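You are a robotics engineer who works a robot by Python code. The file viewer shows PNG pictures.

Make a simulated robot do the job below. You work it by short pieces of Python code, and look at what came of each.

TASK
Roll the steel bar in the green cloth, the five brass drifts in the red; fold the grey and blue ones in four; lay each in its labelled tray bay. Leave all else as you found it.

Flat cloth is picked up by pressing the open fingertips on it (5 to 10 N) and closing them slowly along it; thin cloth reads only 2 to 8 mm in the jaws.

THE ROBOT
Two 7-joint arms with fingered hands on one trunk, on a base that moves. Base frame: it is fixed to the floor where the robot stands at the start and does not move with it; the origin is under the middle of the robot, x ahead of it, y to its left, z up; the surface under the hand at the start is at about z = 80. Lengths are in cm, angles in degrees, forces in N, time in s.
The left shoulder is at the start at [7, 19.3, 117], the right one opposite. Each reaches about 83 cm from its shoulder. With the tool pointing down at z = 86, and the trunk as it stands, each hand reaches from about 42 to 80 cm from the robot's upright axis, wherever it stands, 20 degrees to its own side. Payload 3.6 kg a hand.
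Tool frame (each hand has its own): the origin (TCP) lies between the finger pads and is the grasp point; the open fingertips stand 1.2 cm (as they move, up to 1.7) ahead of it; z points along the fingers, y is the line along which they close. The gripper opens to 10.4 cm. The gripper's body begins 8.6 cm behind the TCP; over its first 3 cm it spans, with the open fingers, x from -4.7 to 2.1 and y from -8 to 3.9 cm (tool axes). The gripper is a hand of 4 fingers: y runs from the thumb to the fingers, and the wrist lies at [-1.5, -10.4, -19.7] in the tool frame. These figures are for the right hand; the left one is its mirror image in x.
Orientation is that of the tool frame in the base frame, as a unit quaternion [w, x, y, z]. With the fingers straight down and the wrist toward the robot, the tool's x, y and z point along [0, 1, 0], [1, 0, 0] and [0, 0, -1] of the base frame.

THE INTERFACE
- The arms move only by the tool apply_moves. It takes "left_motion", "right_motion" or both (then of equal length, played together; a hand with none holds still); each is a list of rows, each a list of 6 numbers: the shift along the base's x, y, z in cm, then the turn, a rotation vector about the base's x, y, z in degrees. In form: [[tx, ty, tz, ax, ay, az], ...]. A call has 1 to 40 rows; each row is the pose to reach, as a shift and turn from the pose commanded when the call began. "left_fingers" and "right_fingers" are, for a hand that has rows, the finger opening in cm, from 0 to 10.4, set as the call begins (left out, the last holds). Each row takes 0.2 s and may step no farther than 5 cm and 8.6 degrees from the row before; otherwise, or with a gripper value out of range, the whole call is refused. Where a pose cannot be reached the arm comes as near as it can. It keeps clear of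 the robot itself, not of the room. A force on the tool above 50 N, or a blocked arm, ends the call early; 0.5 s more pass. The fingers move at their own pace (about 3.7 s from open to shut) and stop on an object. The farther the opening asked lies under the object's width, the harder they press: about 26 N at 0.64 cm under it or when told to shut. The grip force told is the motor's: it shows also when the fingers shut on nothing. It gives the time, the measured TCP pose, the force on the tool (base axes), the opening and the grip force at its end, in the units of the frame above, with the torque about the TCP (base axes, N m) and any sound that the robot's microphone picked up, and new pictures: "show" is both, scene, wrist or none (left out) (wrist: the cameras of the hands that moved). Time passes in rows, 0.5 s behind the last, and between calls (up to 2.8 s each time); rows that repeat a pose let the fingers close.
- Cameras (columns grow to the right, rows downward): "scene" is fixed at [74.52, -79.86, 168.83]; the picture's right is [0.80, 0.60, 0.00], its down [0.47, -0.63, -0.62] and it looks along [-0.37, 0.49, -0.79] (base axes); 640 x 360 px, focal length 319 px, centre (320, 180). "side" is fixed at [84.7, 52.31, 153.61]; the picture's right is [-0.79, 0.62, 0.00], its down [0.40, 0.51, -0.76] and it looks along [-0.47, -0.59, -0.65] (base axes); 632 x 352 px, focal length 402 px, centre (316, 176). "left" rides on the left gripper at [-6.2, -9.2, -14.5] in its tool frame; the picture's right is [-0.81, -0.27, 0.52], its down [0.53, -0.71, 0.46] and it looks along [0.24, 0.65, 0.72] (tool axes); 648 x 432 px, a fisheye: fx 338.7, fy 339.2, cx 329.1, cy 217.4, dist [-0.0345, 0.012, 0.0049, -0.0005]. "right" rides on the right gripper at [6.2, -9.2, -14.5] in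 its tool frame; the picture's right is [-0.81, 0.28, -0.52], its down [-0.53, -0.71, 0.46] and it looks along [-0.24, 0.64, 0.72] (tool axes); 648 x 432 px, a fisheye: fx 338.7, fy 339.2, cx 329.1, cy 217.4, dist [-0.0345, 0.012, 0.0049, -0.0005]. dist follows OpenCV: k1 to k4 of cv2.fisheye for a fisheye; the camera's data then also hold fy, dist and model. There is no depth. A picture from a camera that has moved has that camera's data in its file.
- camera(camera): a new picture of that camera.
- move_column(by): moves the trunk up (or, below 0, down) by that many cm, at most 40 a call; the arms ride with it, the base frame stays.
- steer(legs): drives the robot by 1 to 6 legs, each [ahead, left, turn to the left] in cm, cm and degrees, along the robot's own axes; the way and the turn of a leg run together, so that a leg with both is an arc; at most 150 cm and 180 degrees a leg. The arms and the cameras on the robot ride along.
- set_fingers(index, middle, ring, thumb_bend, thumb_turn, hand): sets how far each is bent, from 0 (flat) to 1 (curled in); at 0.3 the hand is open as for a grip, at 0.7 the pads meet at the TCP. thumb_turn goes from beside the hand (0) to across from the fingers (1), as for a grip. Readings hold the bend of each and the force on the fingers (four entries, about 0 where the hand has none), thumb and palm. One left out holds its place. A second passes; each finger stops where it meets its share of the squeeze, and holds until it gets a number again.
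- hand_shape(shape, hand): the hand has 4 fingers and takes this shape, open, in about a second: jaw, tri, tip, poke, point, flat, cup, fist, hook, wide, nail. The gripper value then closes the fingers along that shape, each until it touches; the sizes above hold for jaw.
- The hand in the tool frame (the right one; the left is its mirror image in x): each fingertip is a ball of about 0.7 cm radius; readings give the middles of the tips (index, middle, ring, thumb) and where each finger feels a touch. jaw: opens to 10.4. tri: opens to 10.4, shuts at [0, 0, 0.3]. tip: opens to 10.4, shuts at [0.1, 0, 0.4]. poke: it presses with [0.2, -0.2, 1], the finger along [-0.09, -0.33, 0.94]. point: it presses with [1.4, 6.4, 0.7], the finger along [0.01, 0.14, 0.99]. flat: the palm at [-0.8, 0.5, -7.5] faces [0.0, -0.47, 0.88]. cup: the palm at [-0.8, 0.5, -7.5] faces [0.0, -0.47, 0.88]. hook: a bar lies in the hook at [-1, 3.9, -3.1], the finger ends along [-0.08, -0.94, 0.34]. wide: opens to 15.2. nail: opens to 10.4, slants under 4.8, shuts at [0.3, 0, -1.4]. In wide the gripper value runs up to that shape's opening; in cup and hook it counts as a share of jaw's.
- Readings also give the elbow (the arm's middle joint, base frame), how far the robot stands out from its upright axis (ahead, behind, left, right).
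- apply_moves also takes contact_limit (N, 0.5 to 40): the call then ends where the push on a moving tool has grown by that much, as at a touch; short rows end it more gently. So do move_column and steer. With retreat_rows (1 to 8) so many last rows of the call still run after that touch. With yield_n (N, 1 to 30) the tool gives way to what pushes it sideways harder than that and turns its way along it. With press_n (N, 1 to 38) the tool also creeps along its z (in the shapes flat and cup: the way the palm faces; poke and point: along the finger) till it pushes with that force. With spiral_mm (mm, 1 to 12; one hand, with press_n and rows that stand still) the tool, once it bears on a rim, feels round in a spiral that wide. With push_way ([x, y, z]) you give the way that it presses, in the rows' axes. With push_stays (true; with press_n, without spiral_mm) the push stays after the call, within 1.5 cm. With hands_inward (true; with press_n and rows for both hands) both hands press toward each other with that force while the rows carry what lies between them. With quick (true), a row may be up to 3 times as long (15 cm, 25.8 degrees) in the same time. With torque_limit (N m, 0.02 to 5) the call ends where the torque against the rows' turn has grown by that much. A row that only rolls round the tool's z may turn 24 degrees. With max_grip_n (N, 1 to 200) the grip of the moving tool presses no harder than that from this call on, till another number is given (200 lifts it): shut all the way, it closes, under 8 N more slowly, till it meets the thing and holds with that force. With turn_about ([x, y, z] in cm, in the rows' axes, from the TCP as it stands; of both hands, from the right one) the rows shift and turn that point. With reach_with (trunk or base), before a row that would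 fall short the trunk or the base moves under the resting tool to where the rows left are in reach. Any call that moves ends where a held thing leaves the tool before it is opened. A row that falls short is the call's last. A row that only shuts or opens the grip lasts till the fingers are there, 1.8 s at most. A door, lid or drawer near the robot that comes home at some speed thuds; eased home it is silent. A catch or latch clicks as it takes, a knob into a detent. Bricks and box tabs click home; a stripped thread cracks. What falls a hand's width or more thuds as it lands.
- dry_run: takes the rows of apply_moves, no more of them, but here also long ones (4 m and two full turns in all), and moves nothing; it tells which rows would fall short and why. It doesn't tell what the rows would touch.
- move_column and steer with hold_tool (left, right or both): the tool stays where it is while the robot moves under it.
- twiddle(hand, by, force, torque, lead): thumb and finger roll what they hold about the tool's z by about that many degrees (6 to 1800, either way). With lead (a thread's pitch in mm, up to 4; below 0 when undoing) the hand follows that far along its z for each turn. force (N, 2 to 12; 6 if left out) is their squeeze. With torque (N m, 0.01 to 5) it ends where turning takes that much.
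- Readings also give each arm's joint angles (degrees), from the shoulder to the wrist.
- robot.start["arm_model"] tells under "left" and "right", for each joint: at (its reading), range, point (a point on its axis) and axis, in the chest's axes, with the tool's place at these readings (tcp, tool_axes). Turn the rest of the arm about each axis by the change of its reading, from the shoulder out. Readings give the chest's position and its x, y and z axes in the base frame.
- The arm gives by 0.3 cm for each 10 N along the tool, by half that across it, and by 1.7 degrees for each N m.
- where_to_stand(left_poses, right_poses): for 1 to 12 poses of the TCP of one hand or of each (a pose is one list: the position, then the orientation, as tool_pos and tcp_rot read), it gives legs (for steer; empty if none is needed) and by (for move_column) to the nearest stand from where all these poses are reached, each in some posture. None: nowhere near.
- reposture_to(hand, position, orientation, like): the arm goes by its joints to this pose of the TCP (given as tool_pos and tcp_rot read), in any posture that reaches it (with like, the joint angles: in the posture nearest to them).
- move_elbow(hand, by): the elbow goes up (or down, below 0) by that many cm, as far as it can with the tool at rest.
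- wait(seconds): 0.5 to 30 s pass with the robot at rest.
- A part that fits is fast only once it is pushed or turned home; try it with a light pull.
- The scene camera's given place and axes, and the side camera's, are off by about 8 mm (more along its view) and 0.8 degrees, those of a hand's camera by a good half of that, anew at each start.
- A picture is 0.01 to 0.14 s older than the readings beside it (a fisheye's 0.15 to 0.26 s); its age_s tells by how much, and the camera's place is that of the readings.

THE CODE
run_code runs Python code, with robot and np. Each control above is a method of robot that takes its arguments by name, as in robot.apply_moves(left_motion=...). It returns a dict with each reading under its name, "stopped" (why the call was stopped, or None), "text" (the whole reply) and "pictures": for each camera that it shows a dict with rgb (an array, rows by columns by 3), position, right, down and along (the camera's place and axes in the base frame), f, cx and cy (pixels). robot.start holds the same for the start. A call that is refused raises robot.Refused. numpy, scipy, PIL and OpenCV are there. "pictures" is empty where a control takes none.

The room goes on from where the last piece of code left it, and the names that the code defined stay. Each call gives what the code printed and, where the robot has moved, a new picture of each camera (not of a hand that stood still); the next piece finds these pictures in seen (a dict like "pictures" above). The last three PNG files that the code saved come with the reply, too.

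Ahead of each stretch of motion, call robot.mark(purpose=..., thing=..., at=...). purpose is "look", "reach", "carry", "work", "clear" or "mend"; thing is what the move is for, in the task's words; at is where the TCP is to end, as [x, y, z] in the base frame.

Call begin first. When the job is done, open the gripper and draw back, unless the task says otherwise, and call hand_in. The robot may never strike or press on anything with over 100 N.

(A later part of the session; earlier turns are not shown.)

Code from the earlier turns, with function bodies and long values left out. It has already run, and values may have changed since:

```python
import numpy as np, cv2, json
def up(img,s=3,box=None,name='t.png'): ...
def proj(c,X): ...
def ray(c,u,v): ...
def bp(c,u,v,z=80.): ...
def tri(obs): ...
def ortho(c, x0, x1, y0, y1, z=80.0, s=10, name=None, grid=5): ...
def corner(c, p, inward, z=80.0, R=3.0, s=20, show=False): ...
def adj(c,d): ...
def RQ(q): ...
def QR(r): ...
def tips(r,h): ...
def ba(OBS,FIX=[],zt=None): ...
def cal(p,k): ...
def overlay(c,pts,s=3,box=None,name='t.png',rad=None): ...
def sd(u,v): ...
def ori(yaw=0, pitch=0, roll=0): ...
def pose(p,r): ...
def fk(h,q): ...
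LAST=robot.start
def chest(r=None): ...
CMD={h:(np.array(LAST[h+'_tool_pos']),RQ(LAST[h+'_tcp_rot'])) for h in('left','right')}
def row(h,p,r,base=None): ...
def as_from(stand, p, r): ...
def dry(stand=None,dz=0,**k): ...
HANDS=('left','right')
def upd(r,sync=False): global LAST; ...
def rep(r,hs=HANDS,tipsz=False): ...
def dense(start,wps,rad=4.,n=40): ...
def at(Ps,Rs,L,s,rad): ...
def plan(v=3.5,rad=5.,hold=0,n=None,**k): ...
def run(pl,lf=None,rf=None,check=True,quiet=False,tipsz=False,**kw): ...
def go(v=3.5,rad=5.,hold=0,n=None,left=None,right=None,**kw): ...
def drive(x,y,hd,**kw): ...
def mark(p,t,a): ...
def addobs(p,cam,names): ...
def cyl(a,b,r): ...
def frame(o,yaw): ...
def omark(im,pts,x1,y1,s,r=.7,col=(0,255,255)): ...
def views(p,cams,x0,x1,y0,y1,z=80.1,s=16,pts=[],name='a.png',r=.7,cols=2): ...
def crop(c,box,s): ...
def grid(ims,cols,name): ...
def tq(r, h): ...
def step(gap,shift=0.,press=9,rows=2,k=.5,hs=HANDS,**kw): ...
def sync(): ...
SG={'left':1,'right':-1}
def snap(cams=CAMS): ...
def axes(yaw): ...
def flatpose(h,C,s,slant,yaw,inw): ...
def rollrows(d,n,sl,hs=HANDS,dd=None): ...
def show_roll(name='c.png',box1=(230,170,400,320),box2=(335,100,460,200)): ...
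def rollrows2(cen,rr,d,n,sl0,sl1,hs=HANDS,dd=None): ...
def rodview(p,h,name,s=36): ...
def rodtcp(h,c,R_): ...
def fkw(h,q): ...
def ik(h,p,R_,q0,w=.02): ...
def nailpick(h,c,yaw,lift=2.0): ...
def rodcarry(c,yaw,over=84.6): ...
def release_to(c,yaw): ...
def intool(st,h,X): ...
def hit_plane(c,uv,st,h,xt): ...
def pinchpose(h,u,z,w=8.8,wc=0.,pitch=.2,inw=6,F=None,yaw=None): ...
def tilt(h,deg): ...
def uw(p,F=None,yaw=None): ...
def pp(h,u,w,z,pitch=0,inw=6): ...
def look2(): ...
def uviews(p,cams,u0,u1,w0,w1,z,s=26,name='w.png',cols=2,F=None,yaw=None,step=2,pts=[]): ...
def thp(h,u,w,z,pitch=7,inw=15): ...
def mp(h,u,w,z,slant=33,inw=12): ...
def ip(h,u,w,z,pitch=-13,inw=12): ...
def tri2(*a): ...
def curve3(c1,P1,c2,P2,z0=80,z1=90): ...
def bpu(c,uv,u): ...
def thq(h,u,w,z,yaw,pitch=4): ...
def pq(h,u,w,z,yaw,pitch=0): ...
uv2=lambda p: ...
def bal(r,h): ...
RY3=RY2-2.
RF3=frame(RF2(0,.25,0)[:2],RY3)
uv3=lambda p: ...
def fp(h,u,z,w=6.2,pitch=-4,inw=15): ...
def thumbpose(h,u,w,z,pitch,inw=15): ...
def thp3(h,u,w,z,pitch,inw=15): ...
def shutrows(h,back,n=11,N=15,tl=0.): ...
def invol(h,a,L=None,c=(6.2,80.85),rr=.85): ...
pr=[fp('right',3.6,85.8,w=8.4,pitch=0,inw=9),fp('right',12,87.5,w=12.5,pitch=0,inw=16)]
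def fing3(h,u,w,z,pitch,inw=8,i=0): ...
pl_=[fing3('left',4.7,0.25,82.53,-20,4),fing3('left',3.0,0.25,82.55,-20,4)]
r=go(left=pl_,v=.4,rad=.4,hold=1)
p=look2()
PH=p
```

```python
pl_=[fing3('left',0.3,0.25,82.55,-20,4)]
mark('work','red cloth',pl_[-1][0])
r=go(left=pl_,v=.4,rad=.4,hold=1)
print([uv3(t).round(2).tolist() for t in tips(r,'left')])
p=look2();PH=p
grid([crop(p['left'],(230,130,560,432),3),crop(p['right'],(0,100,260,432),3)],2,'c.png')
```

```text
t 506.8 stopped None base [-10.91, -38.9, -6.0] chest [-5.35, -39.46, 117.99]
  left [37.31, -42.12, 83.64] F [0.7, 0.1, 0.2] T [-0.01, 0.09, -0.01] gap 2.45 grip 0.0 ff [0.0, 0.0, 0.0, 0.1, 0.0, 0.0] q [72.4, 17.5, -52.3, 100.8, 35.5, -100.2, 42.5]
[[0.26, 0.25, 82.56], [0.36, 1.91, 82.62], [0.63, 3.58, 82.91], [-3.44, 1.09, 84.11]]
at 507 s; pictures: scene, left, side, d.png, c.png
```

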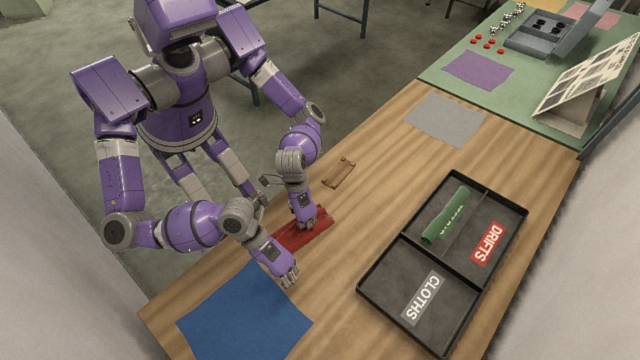

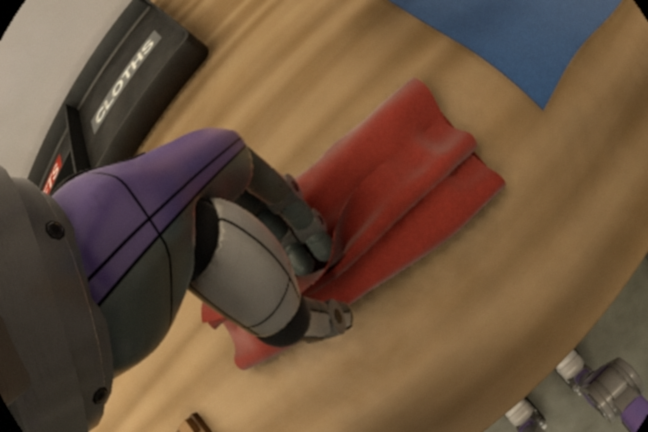

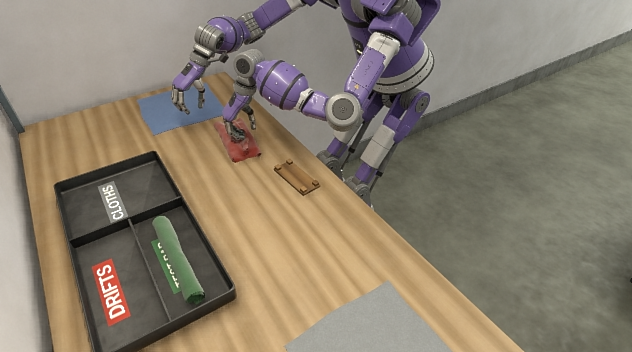

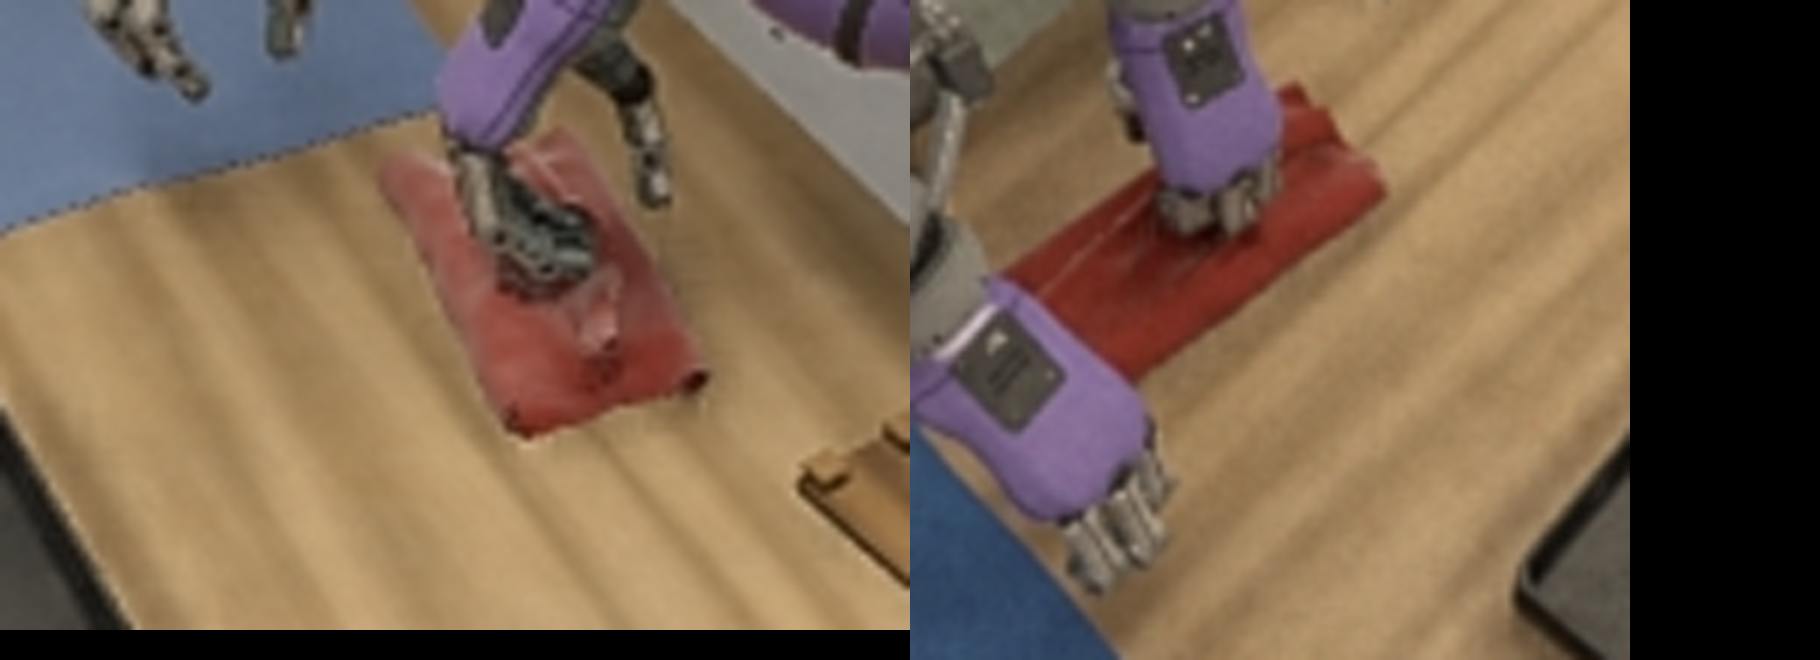

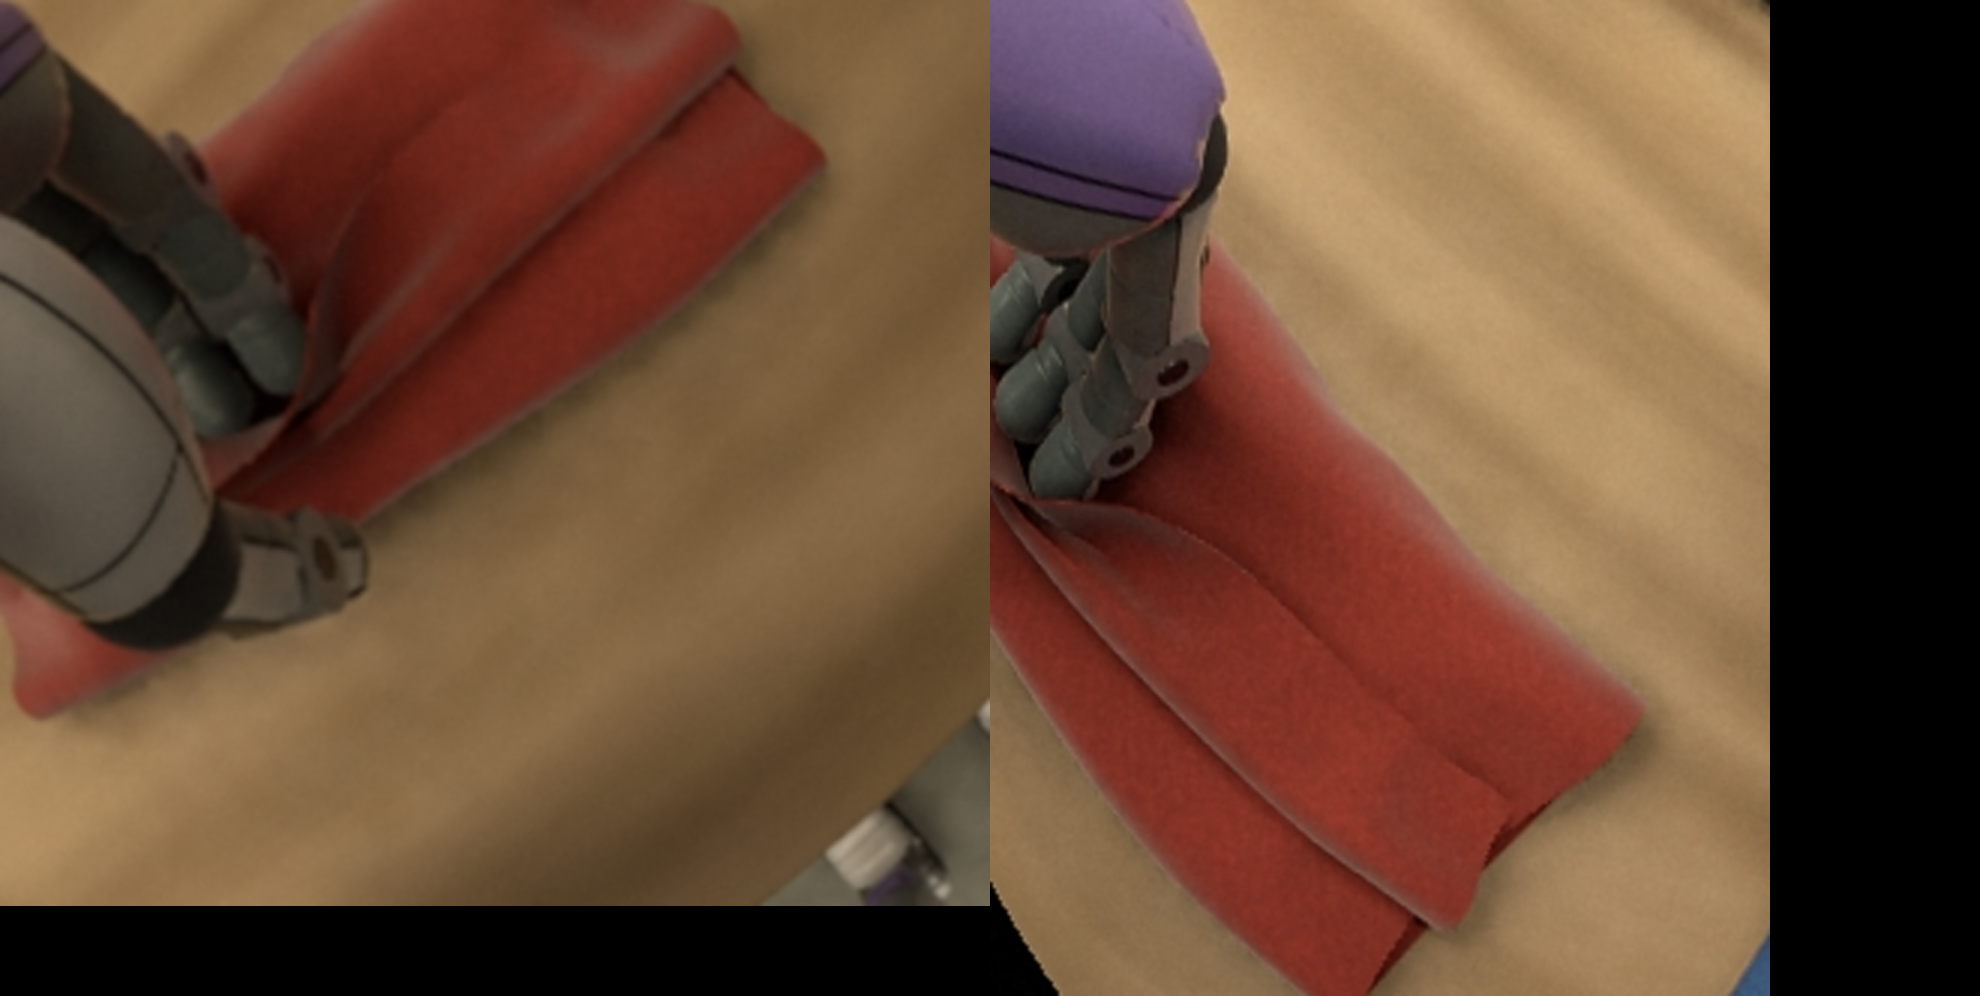

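```python
R=ori(RY3-4,-14);g=RF3(0.05,0.25,82.58)-R.apply([-.55,.35,.38])
mark('work','red cloth',g)
r=go(left=[(g,R)],n=5,hold=5,lf=0,max_grip_n=11,tipsz=True)
q=uv3(g)
r=go(left=[(RF3(q[0]-.3,q[1]+.1,84.6),ori(RY3-6,-10)),(RF3(q[0]+.6,q[1]+.3,87.3),ori(RY3-10,-4))],
     right=[fp('right',9,88,w=12,pitch=0,inw=15),fp('right',3,88,w=12,pitch=0,inw=15)],v=1.1,rad=1,hold=1)
p=look2();PH=p
```

```text
t 508.9 stopped None base [-10.91, -38.9, -6.0] chest [-5.35, -39.46, 117.99]
  left [38.44, -42.53, 83.08] F [0.8, 0.3, 0.6] T [-0.04, 0.08, -0.02] gap 0.0 grip 10.8 ff [0.0, 0.0, 0.0, 0.1, 0.1, 0.1] q [70.9, 18.6, -53.3, 102.6, 30.8, -95.4, 43.1]
    tips [[-0.9, 0.37, 0.5], [1.12, 0.13, 0.45], [2.84, 0.02, 0.1], [-0.01, -0.48, 0.4]] world [[38.36, -43.46, 82.5], [38.83, -41.48, 82.62], [39.38, -39.85, 82.99], [37.91, -42.35, 82.81]]
t 511.6 stopped None base [-10.91, -38.9, -6.0] chest [-5.35, -39.46, 118.0]
  left [39.07, -42.39, 87.31] F [0.8, 0.1, -0.1] T [-0.01, 0.11, -0.03] gap 0.0 grip 11.0 ff [0.0, 0.0, 0.0, 0.1, 0.0, 0.0] q [71.2, 22.8, -51.8, 112.1, 29.6, -92.1, 40.0]
  right [38.08, -55.76, 88.0] F [0.0, 0.3, 0.0] T [-0.05, 0.0, -0.02] gap 3.02 grip 0.0 ff [0.1, 0.1, 0.0, 0.0, 0.0, 0.0] q [66.7, 38.3, -47.0, 121.3, 28.5, -89.7, 50.1]
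at 512 s; pictures: scene, right, left, side, c.png, d.png
```

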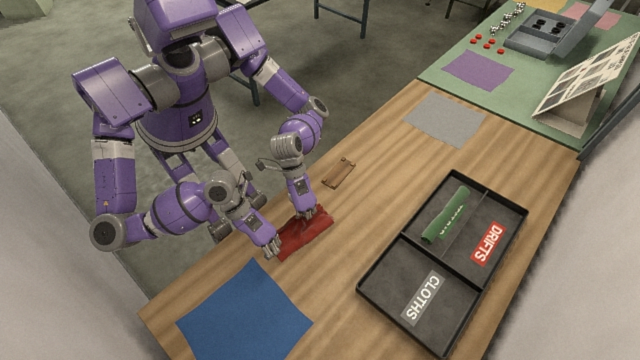

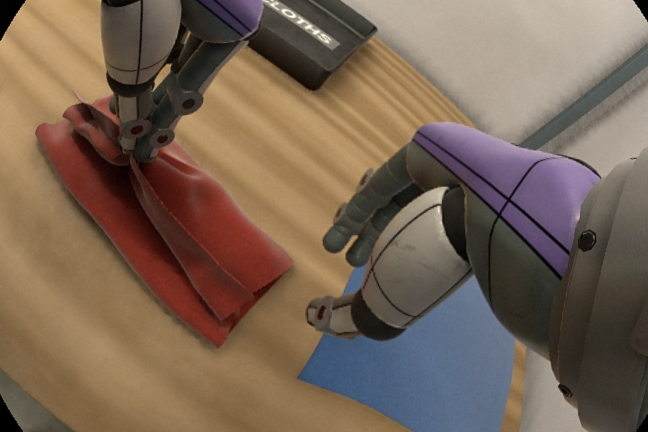

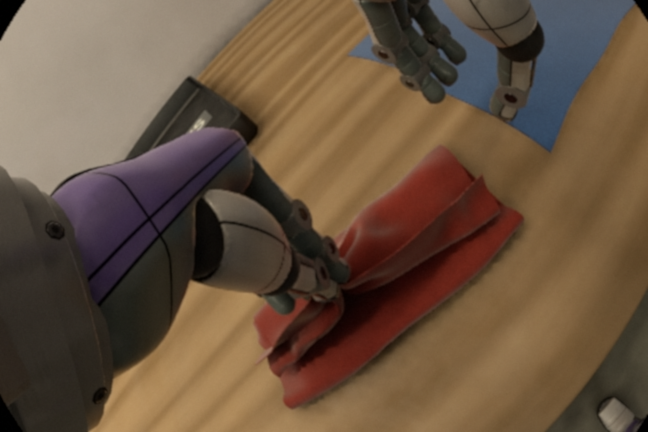

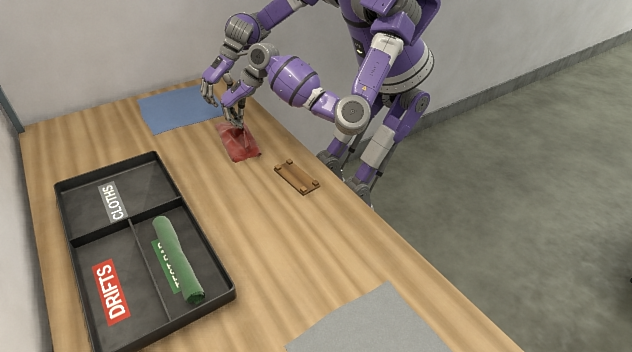

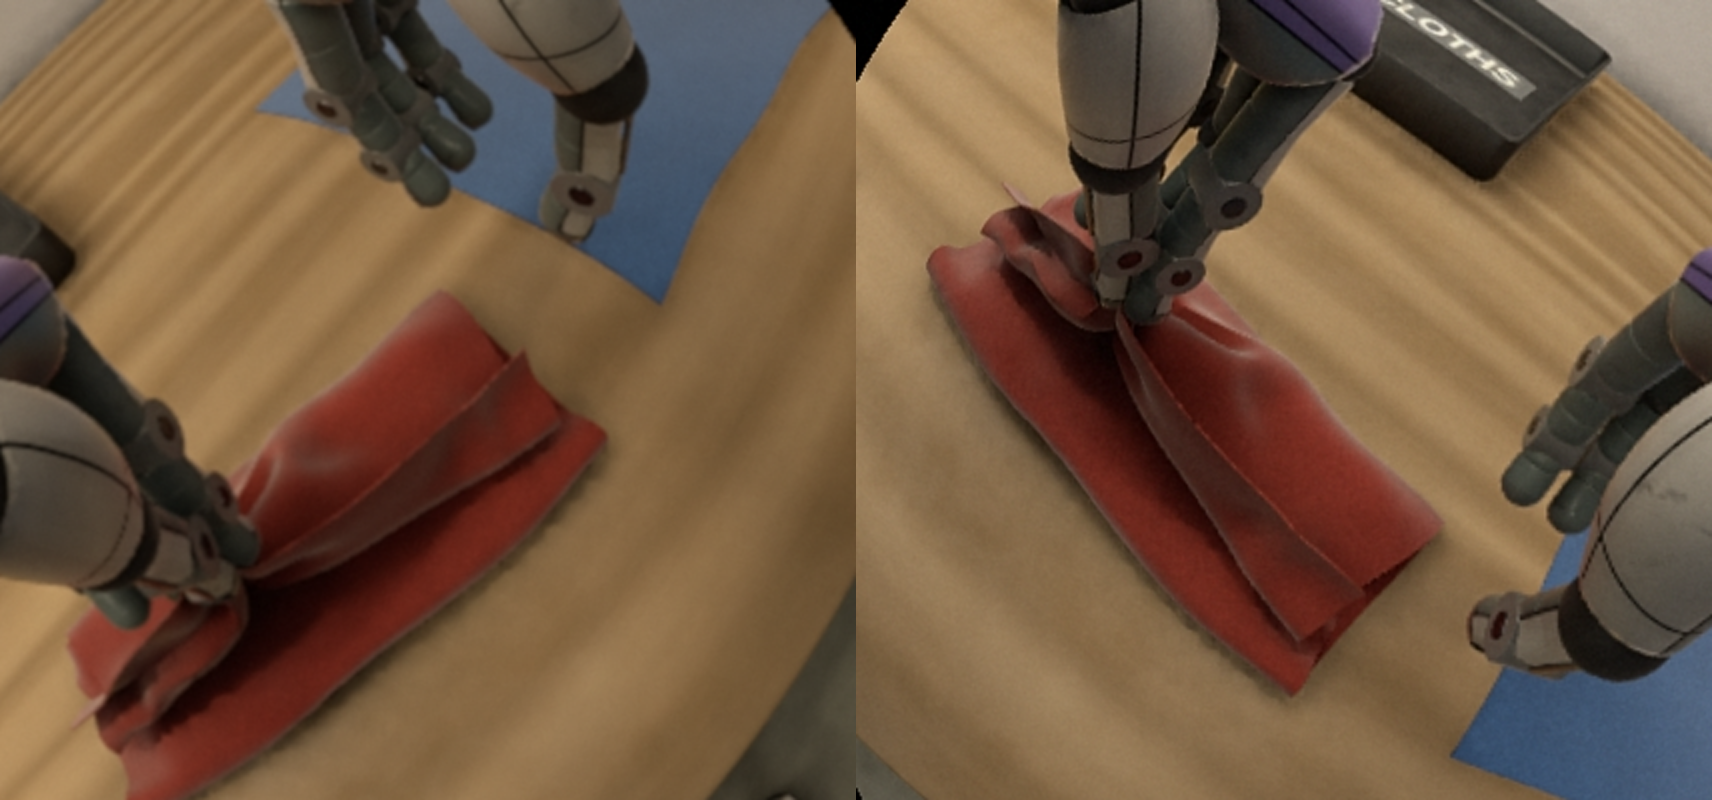

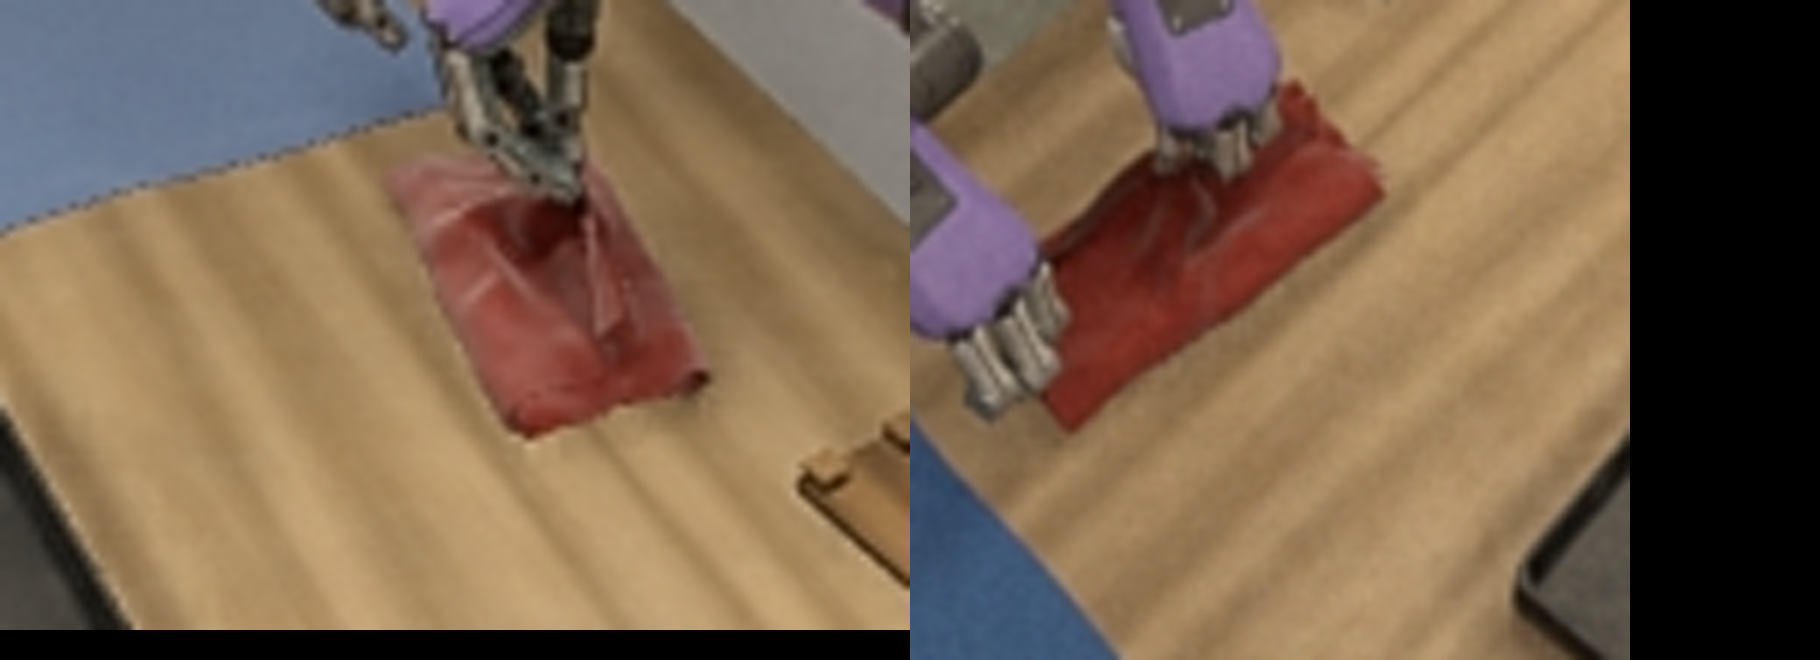

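```python
cl,cr,cs,cc=[cal(PH,k) for k in('left','right','side','scene')]
for k,obs in {'R corner':[(cl,(482.5,176)),(cr,(253,297.5))],'R fold':[(cl,(500,211)),(cr,(223,320))],'L corner':[(cl,(256.5,363.5)),(cr,(73.5,91.5))],
  'L corner+side':[(cl,(256.5,363.5)),(cr,(73.5,91.5)),(cs,(160+598/7,100+335/7))],
  'front R':[(cl,(440,145.5)),(cr,(294,262))],'rear R':[(cl,(523.5,216)),(cr,(219,348))],'rear L':[(cl,(292,407)),(cr,(36,132)),(cs,(160+708/7,100+378/7))]}.items():
    X,e=tri2(*obs);print(k,uv3(X).round(2),e)
uviews(PH,['left','right','scene','side'],-5,9,-13,13,83.3,s=34,F=RF3,yaw=RY3,name='w.png',step=1)
grid([crop(PH['left'],(240,270,380,420),6),crop(PH['right'],(30,70,170,200),7)],2,'c.png')
print([uv3(cal(PH,k)['position']).round(1) for k in HANDS],uv3(CMD['left'][0]))
```

```text
R corner [ 0.46 -9.61 84.52] [np.float64(0.18), np.float64(0.18)]
R fold [-1.15 -9.31 82.47] [np.float64(0.19), np.float64(0.19)]
L corner [ 0.3   8.98 84.9 ] [np.float64(0.19), np.float64(0.19)]
L corner+side [ 1.18 10.06 83.61] [np.float64(0.41), np.float64(0.29), np.float64(0.51)]
front R [  6.57 -10.41  81.08] [np.float64(0.13), np.float64(0.13)]
rear R [ -2.48 -10.25  82.13] [np.float64(0.1), np.float64(0.1)]
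rear L [-2.52 10.79 80.78] [np.float64(0.22), np.float64(0.23), np.float64(0.05)]
[array([ -8.6,  -3.9, 102.2]), array([ -7.5,  -8.2, 102.3])] [ 0.4412962   1.11593704 87.3       ]
at 512 s; pictures: w.png, c.png
```

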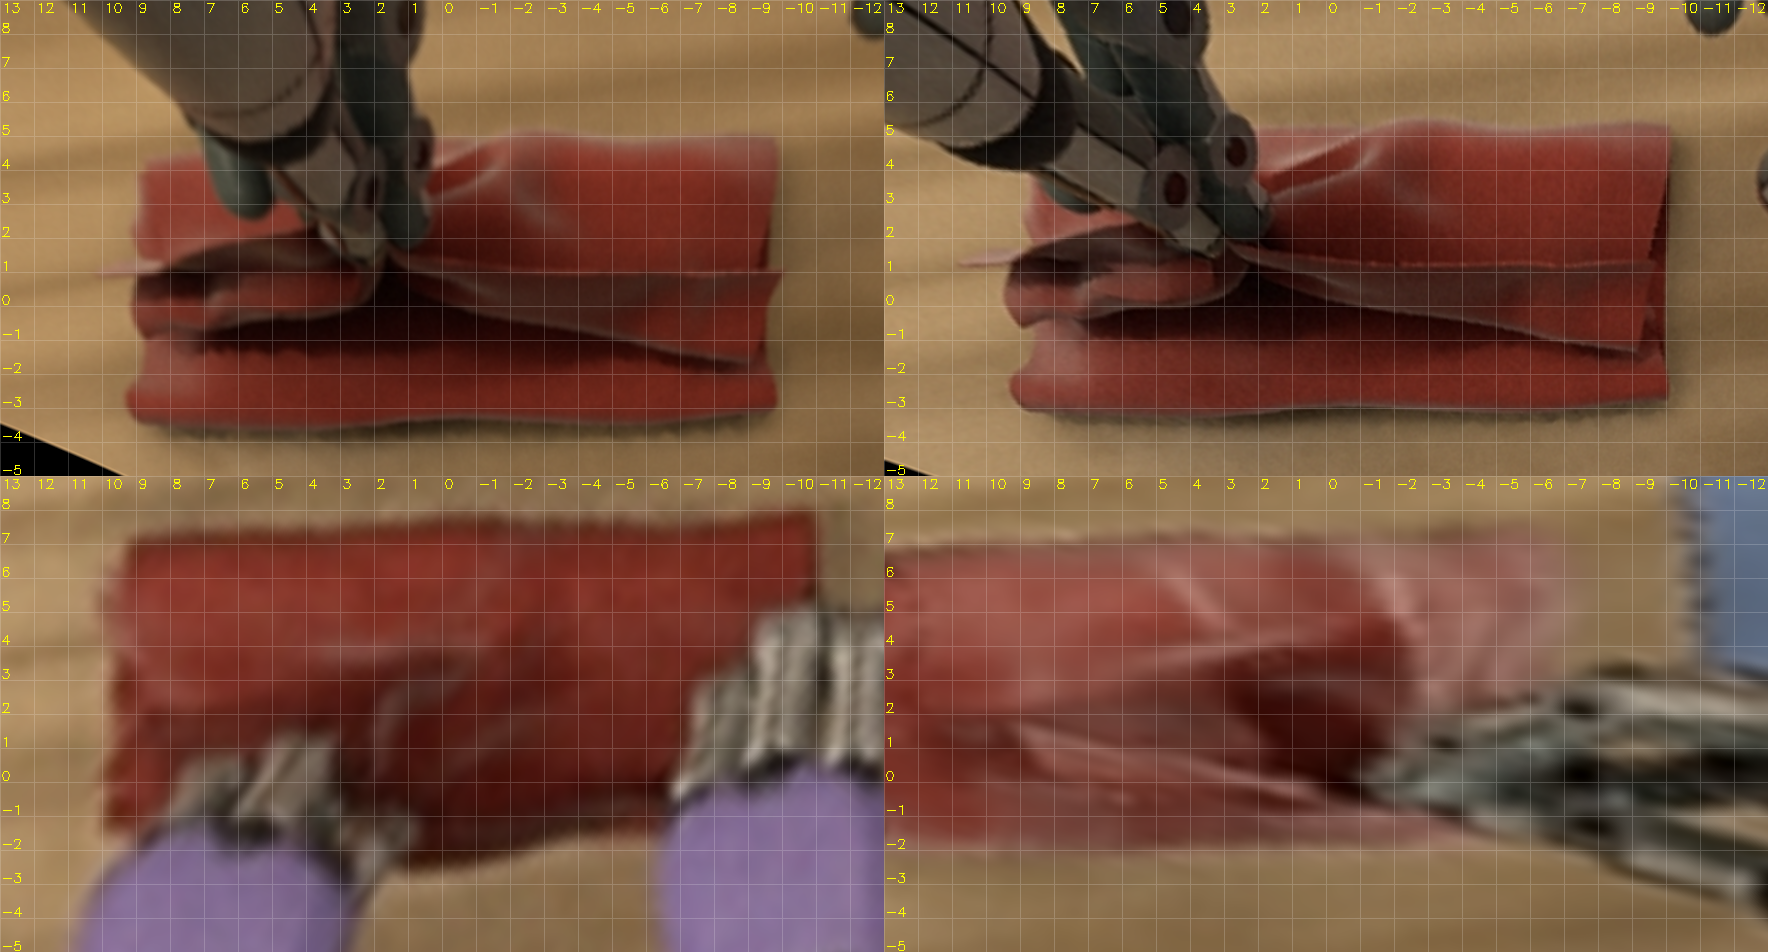

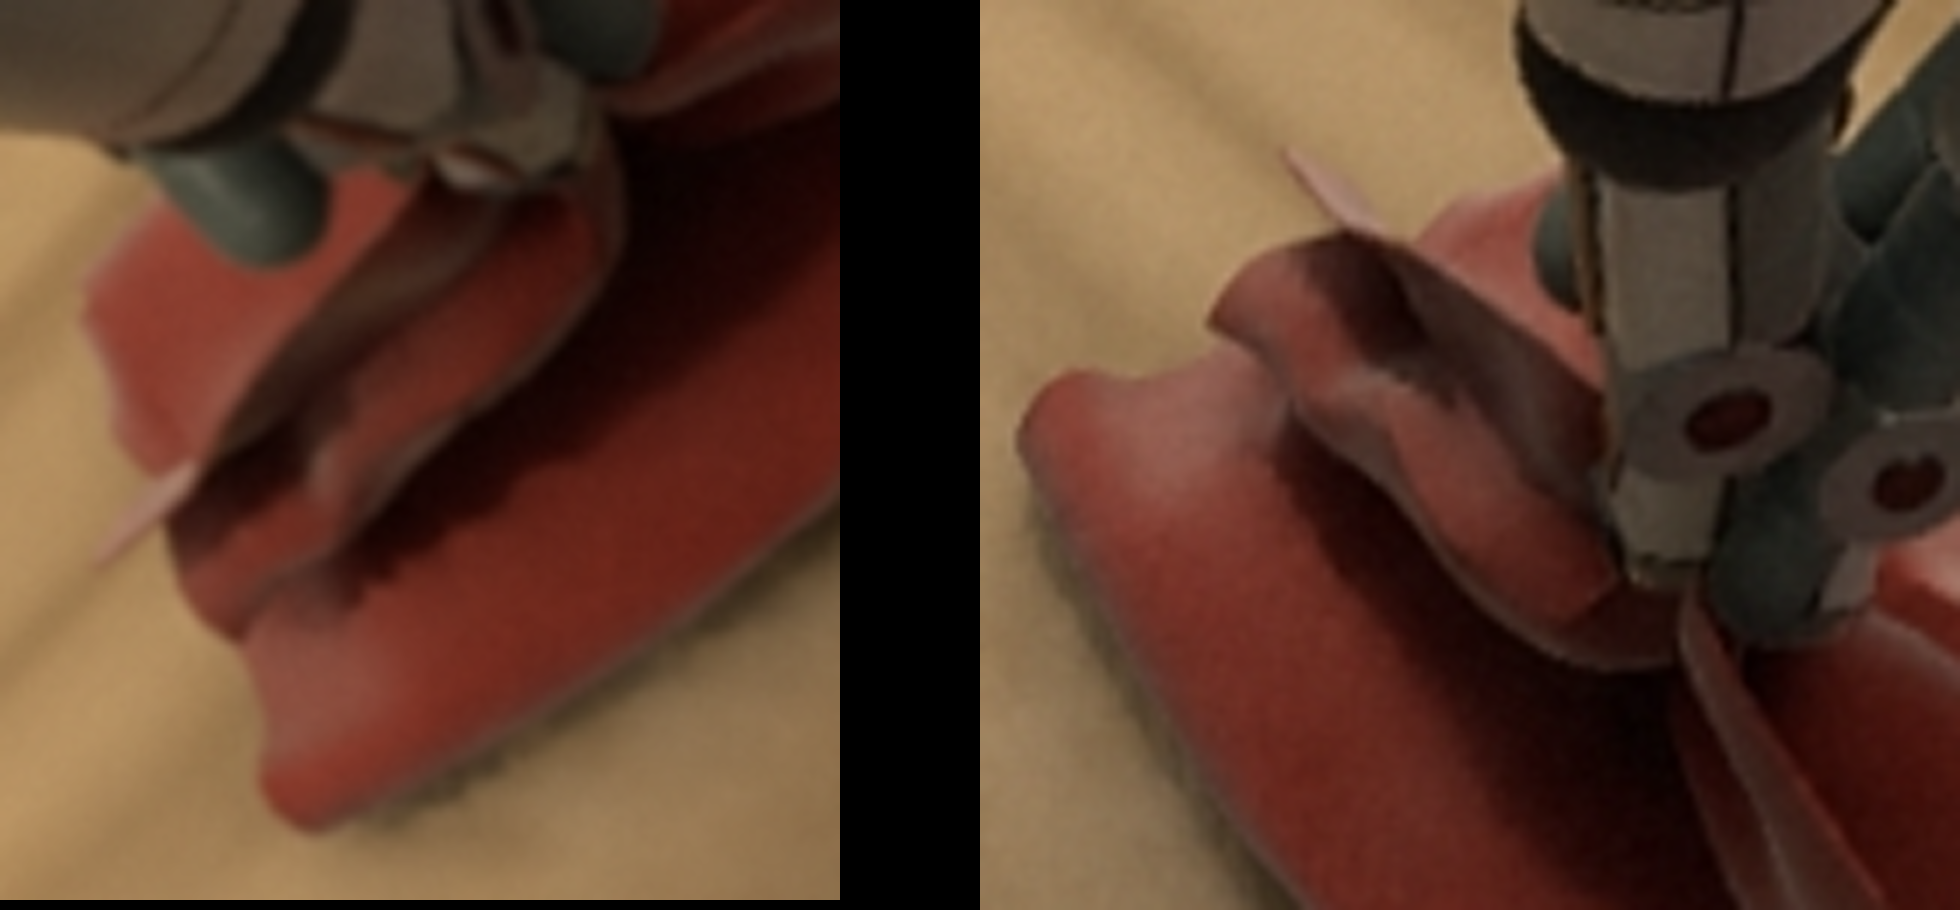

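```python
Rg=ori(RY3+23,0);g=RF3(0.45,-8.2,83.75)
lq=uv3(CMD['left'][0])
pl_=[(RF3(lq[0],lq[1]+.2,87.4),ori(RY3-17,-2)),(RF3(lq[0],lq[1]+.3,87.5),ori(RY3-19,-2))]
mark('reach','red cloth',g)
r=go(left=pl_,right=[(RF3(0.6,-8.8,86.3),Rg),(g,Rg)],v=1.2,rad=1,hold=1)
p=look2();PH=p
```

```text
t 513.9 stopped None base [-10.91, -38.9, -6.0] chest [-5.37, -39.46, 118.05]
  left [39.15, -42.1, 87.49] F [0.5, 0.1, 0.1] T [-0.01, 0.08, -0.01] gap 0.0 grip 10.9 ff [0.0, 0.0, 0.0, 0.0, 0.1, 0.0] q [71.3, 26.5, -51.9, 113.1, 34.6, -85.2, 32.3]
  right [36.6, -51.44, 83.7] F [0.0, 0.0, 0.2] T [-0.01, 0.01, 0.0] gap 3.02 grip 0.1 ff [0.0, 0.1, 0.1, 0.0, 0.0, 0.1] q [62.8, 35.1, -52.3, 119.9, 23.6, -83.6, 47.1]
at 514 s; pictures: scene, right, left, side, c.png, d.png
```

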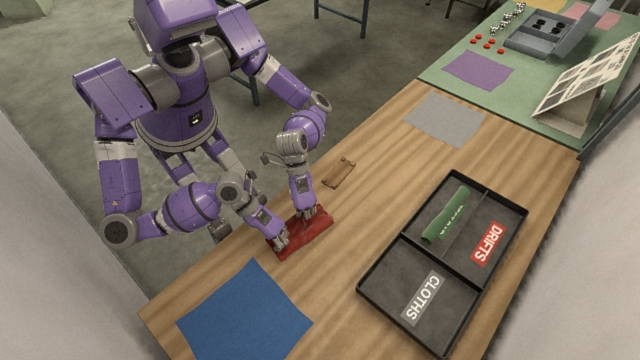

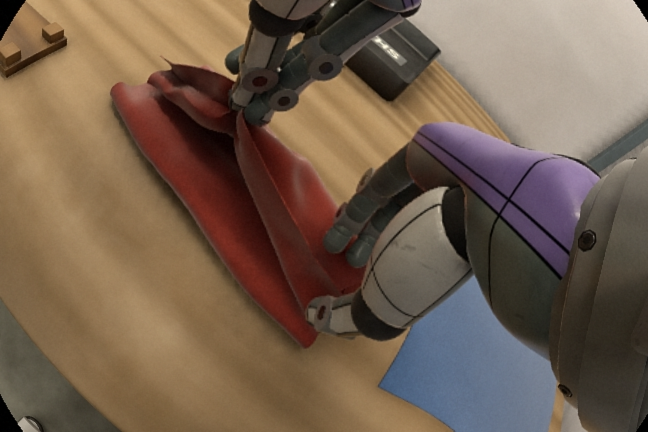

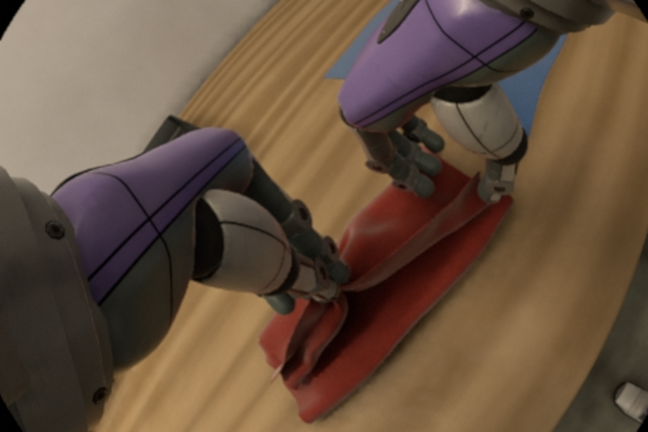

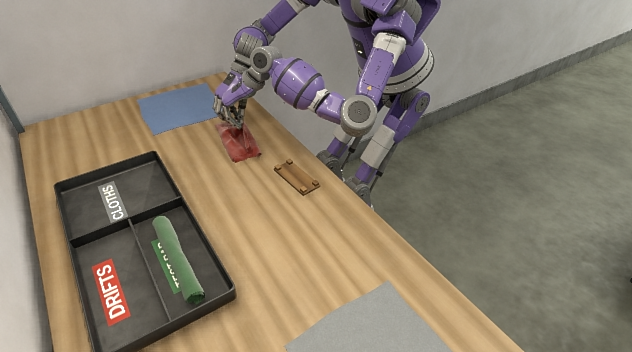

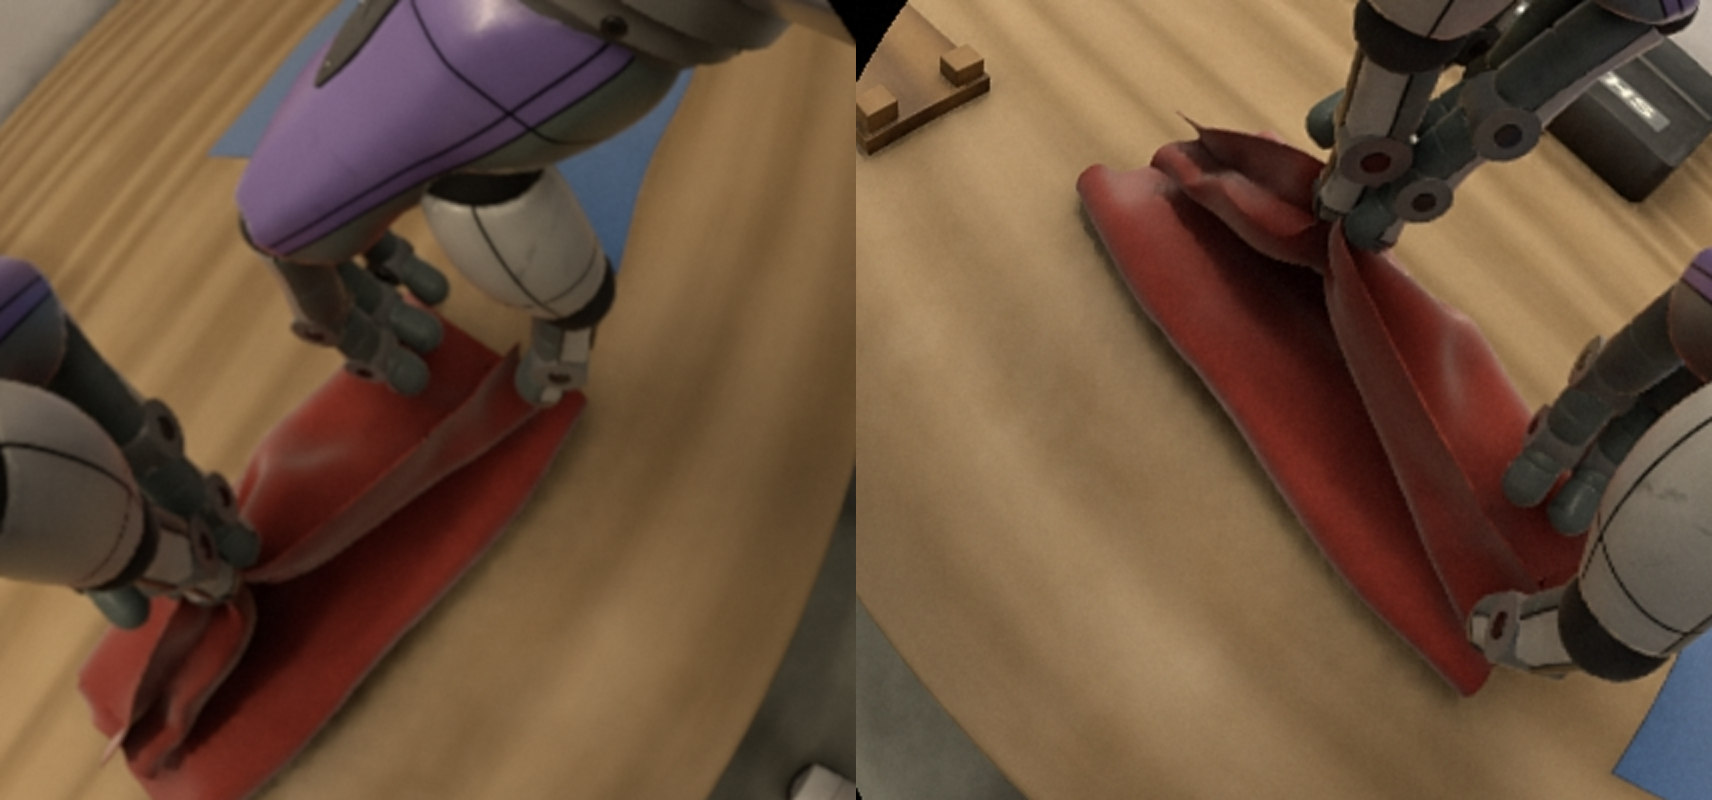

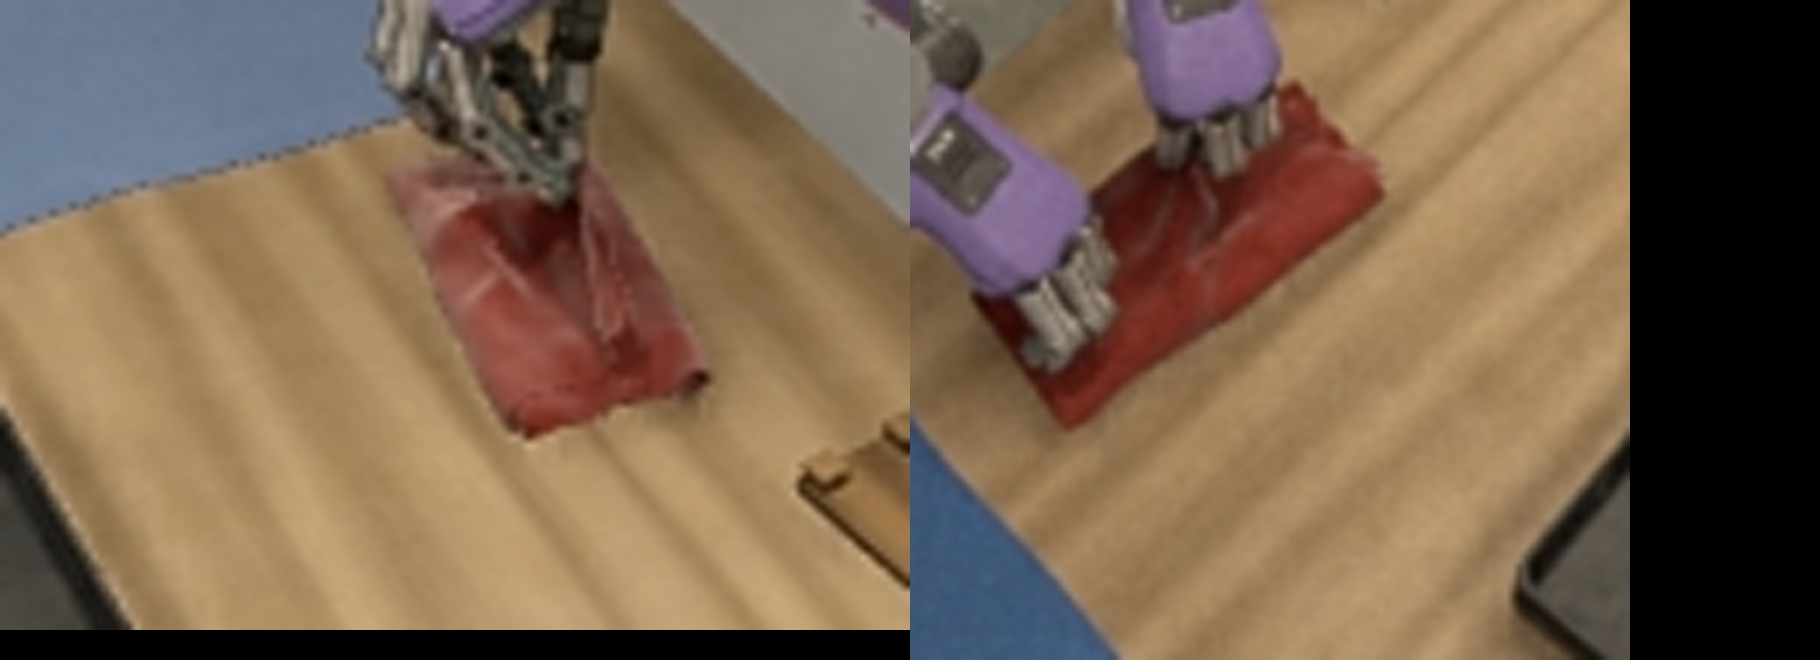

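```python
r=go(right=[(RF3(0.2,-7.9,83.35),Rg)],n=3,hold=7,rf=0,max_grip_n=11,tipsz=True)
mark('work','red cloth',RF3(-0.6,-8.2,86.5))
r=go(right=[(RF3(-0.2,-8.1,84.8),Rg),(RF3(-0.6,-8.3,86.8),ori(RY3+21,0))],left=[(RF3(lq[0]-.3,lq[1]+.3,87.6),ori(RY3-19,-2)),(RF3(lq[0]-.9,lq[1]+.3,87.7),ori(RY3-20,-2))],v=.8,rad=1,hold=1)
p=look2();PH=p
```

```text
t 516.1 stopped None base [-10.91, -38.9, -6.0] chest [-5.36, -39.46, 118.05]
  right [36.41, -51.05, 83.32] F [-0.3, 0.1, 0.2] T [-0.02, -0.03, 0.0] gap 0.0 grip 11.0 ff [0.0, 0.0, 0.0, 0.1, 0.1, 0.1] q [62.3, 34.5, -52.7, 119.9, 22.7, -83.6, 47.4]
    tips [[0.83, 0.15, 0.4], [-1.08, -0.03, 0.48], [-2.84, 0.01, -0.03], [0.05, -0.85, 0.37]] world [[36.45, -50.21, 82.92], [36.52, -52.13, 82.84], [36.78, -53.87, 83.35], [35.56, -51.11, 82.95]]
t 518.1 stopped None base [-10.91, -38.9, -6.0] chest [-5.35, -39.46, 118.0]
  left [38.29, -41.86, 87.69] F [0.5, 0.4, 0.1] T [-0.04, 0.08, -0.04] gap 0.0 grip 10.8 ff [0.1, 0.0, 0.0, 0.0, 0.1, 0.0] q [70.8, 27.4, -51.7, 115.3, 35.1, -85.8, 32.3]
  right [35.54, -51.2, 86.78] F [0.3, 0.3, 0.0] T [-0.06, 0.01, -0.03] gap 0.0 grip 10.8 ff [0.0, 0.0, 0.1, 0.0, 0.1, 0.0] q [65.3, 34.9, -51.6, 124.9, 24.9, -90.6, 50.5]
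at 518 s; pictures: scene, right, left, side, c.png, d.png
```

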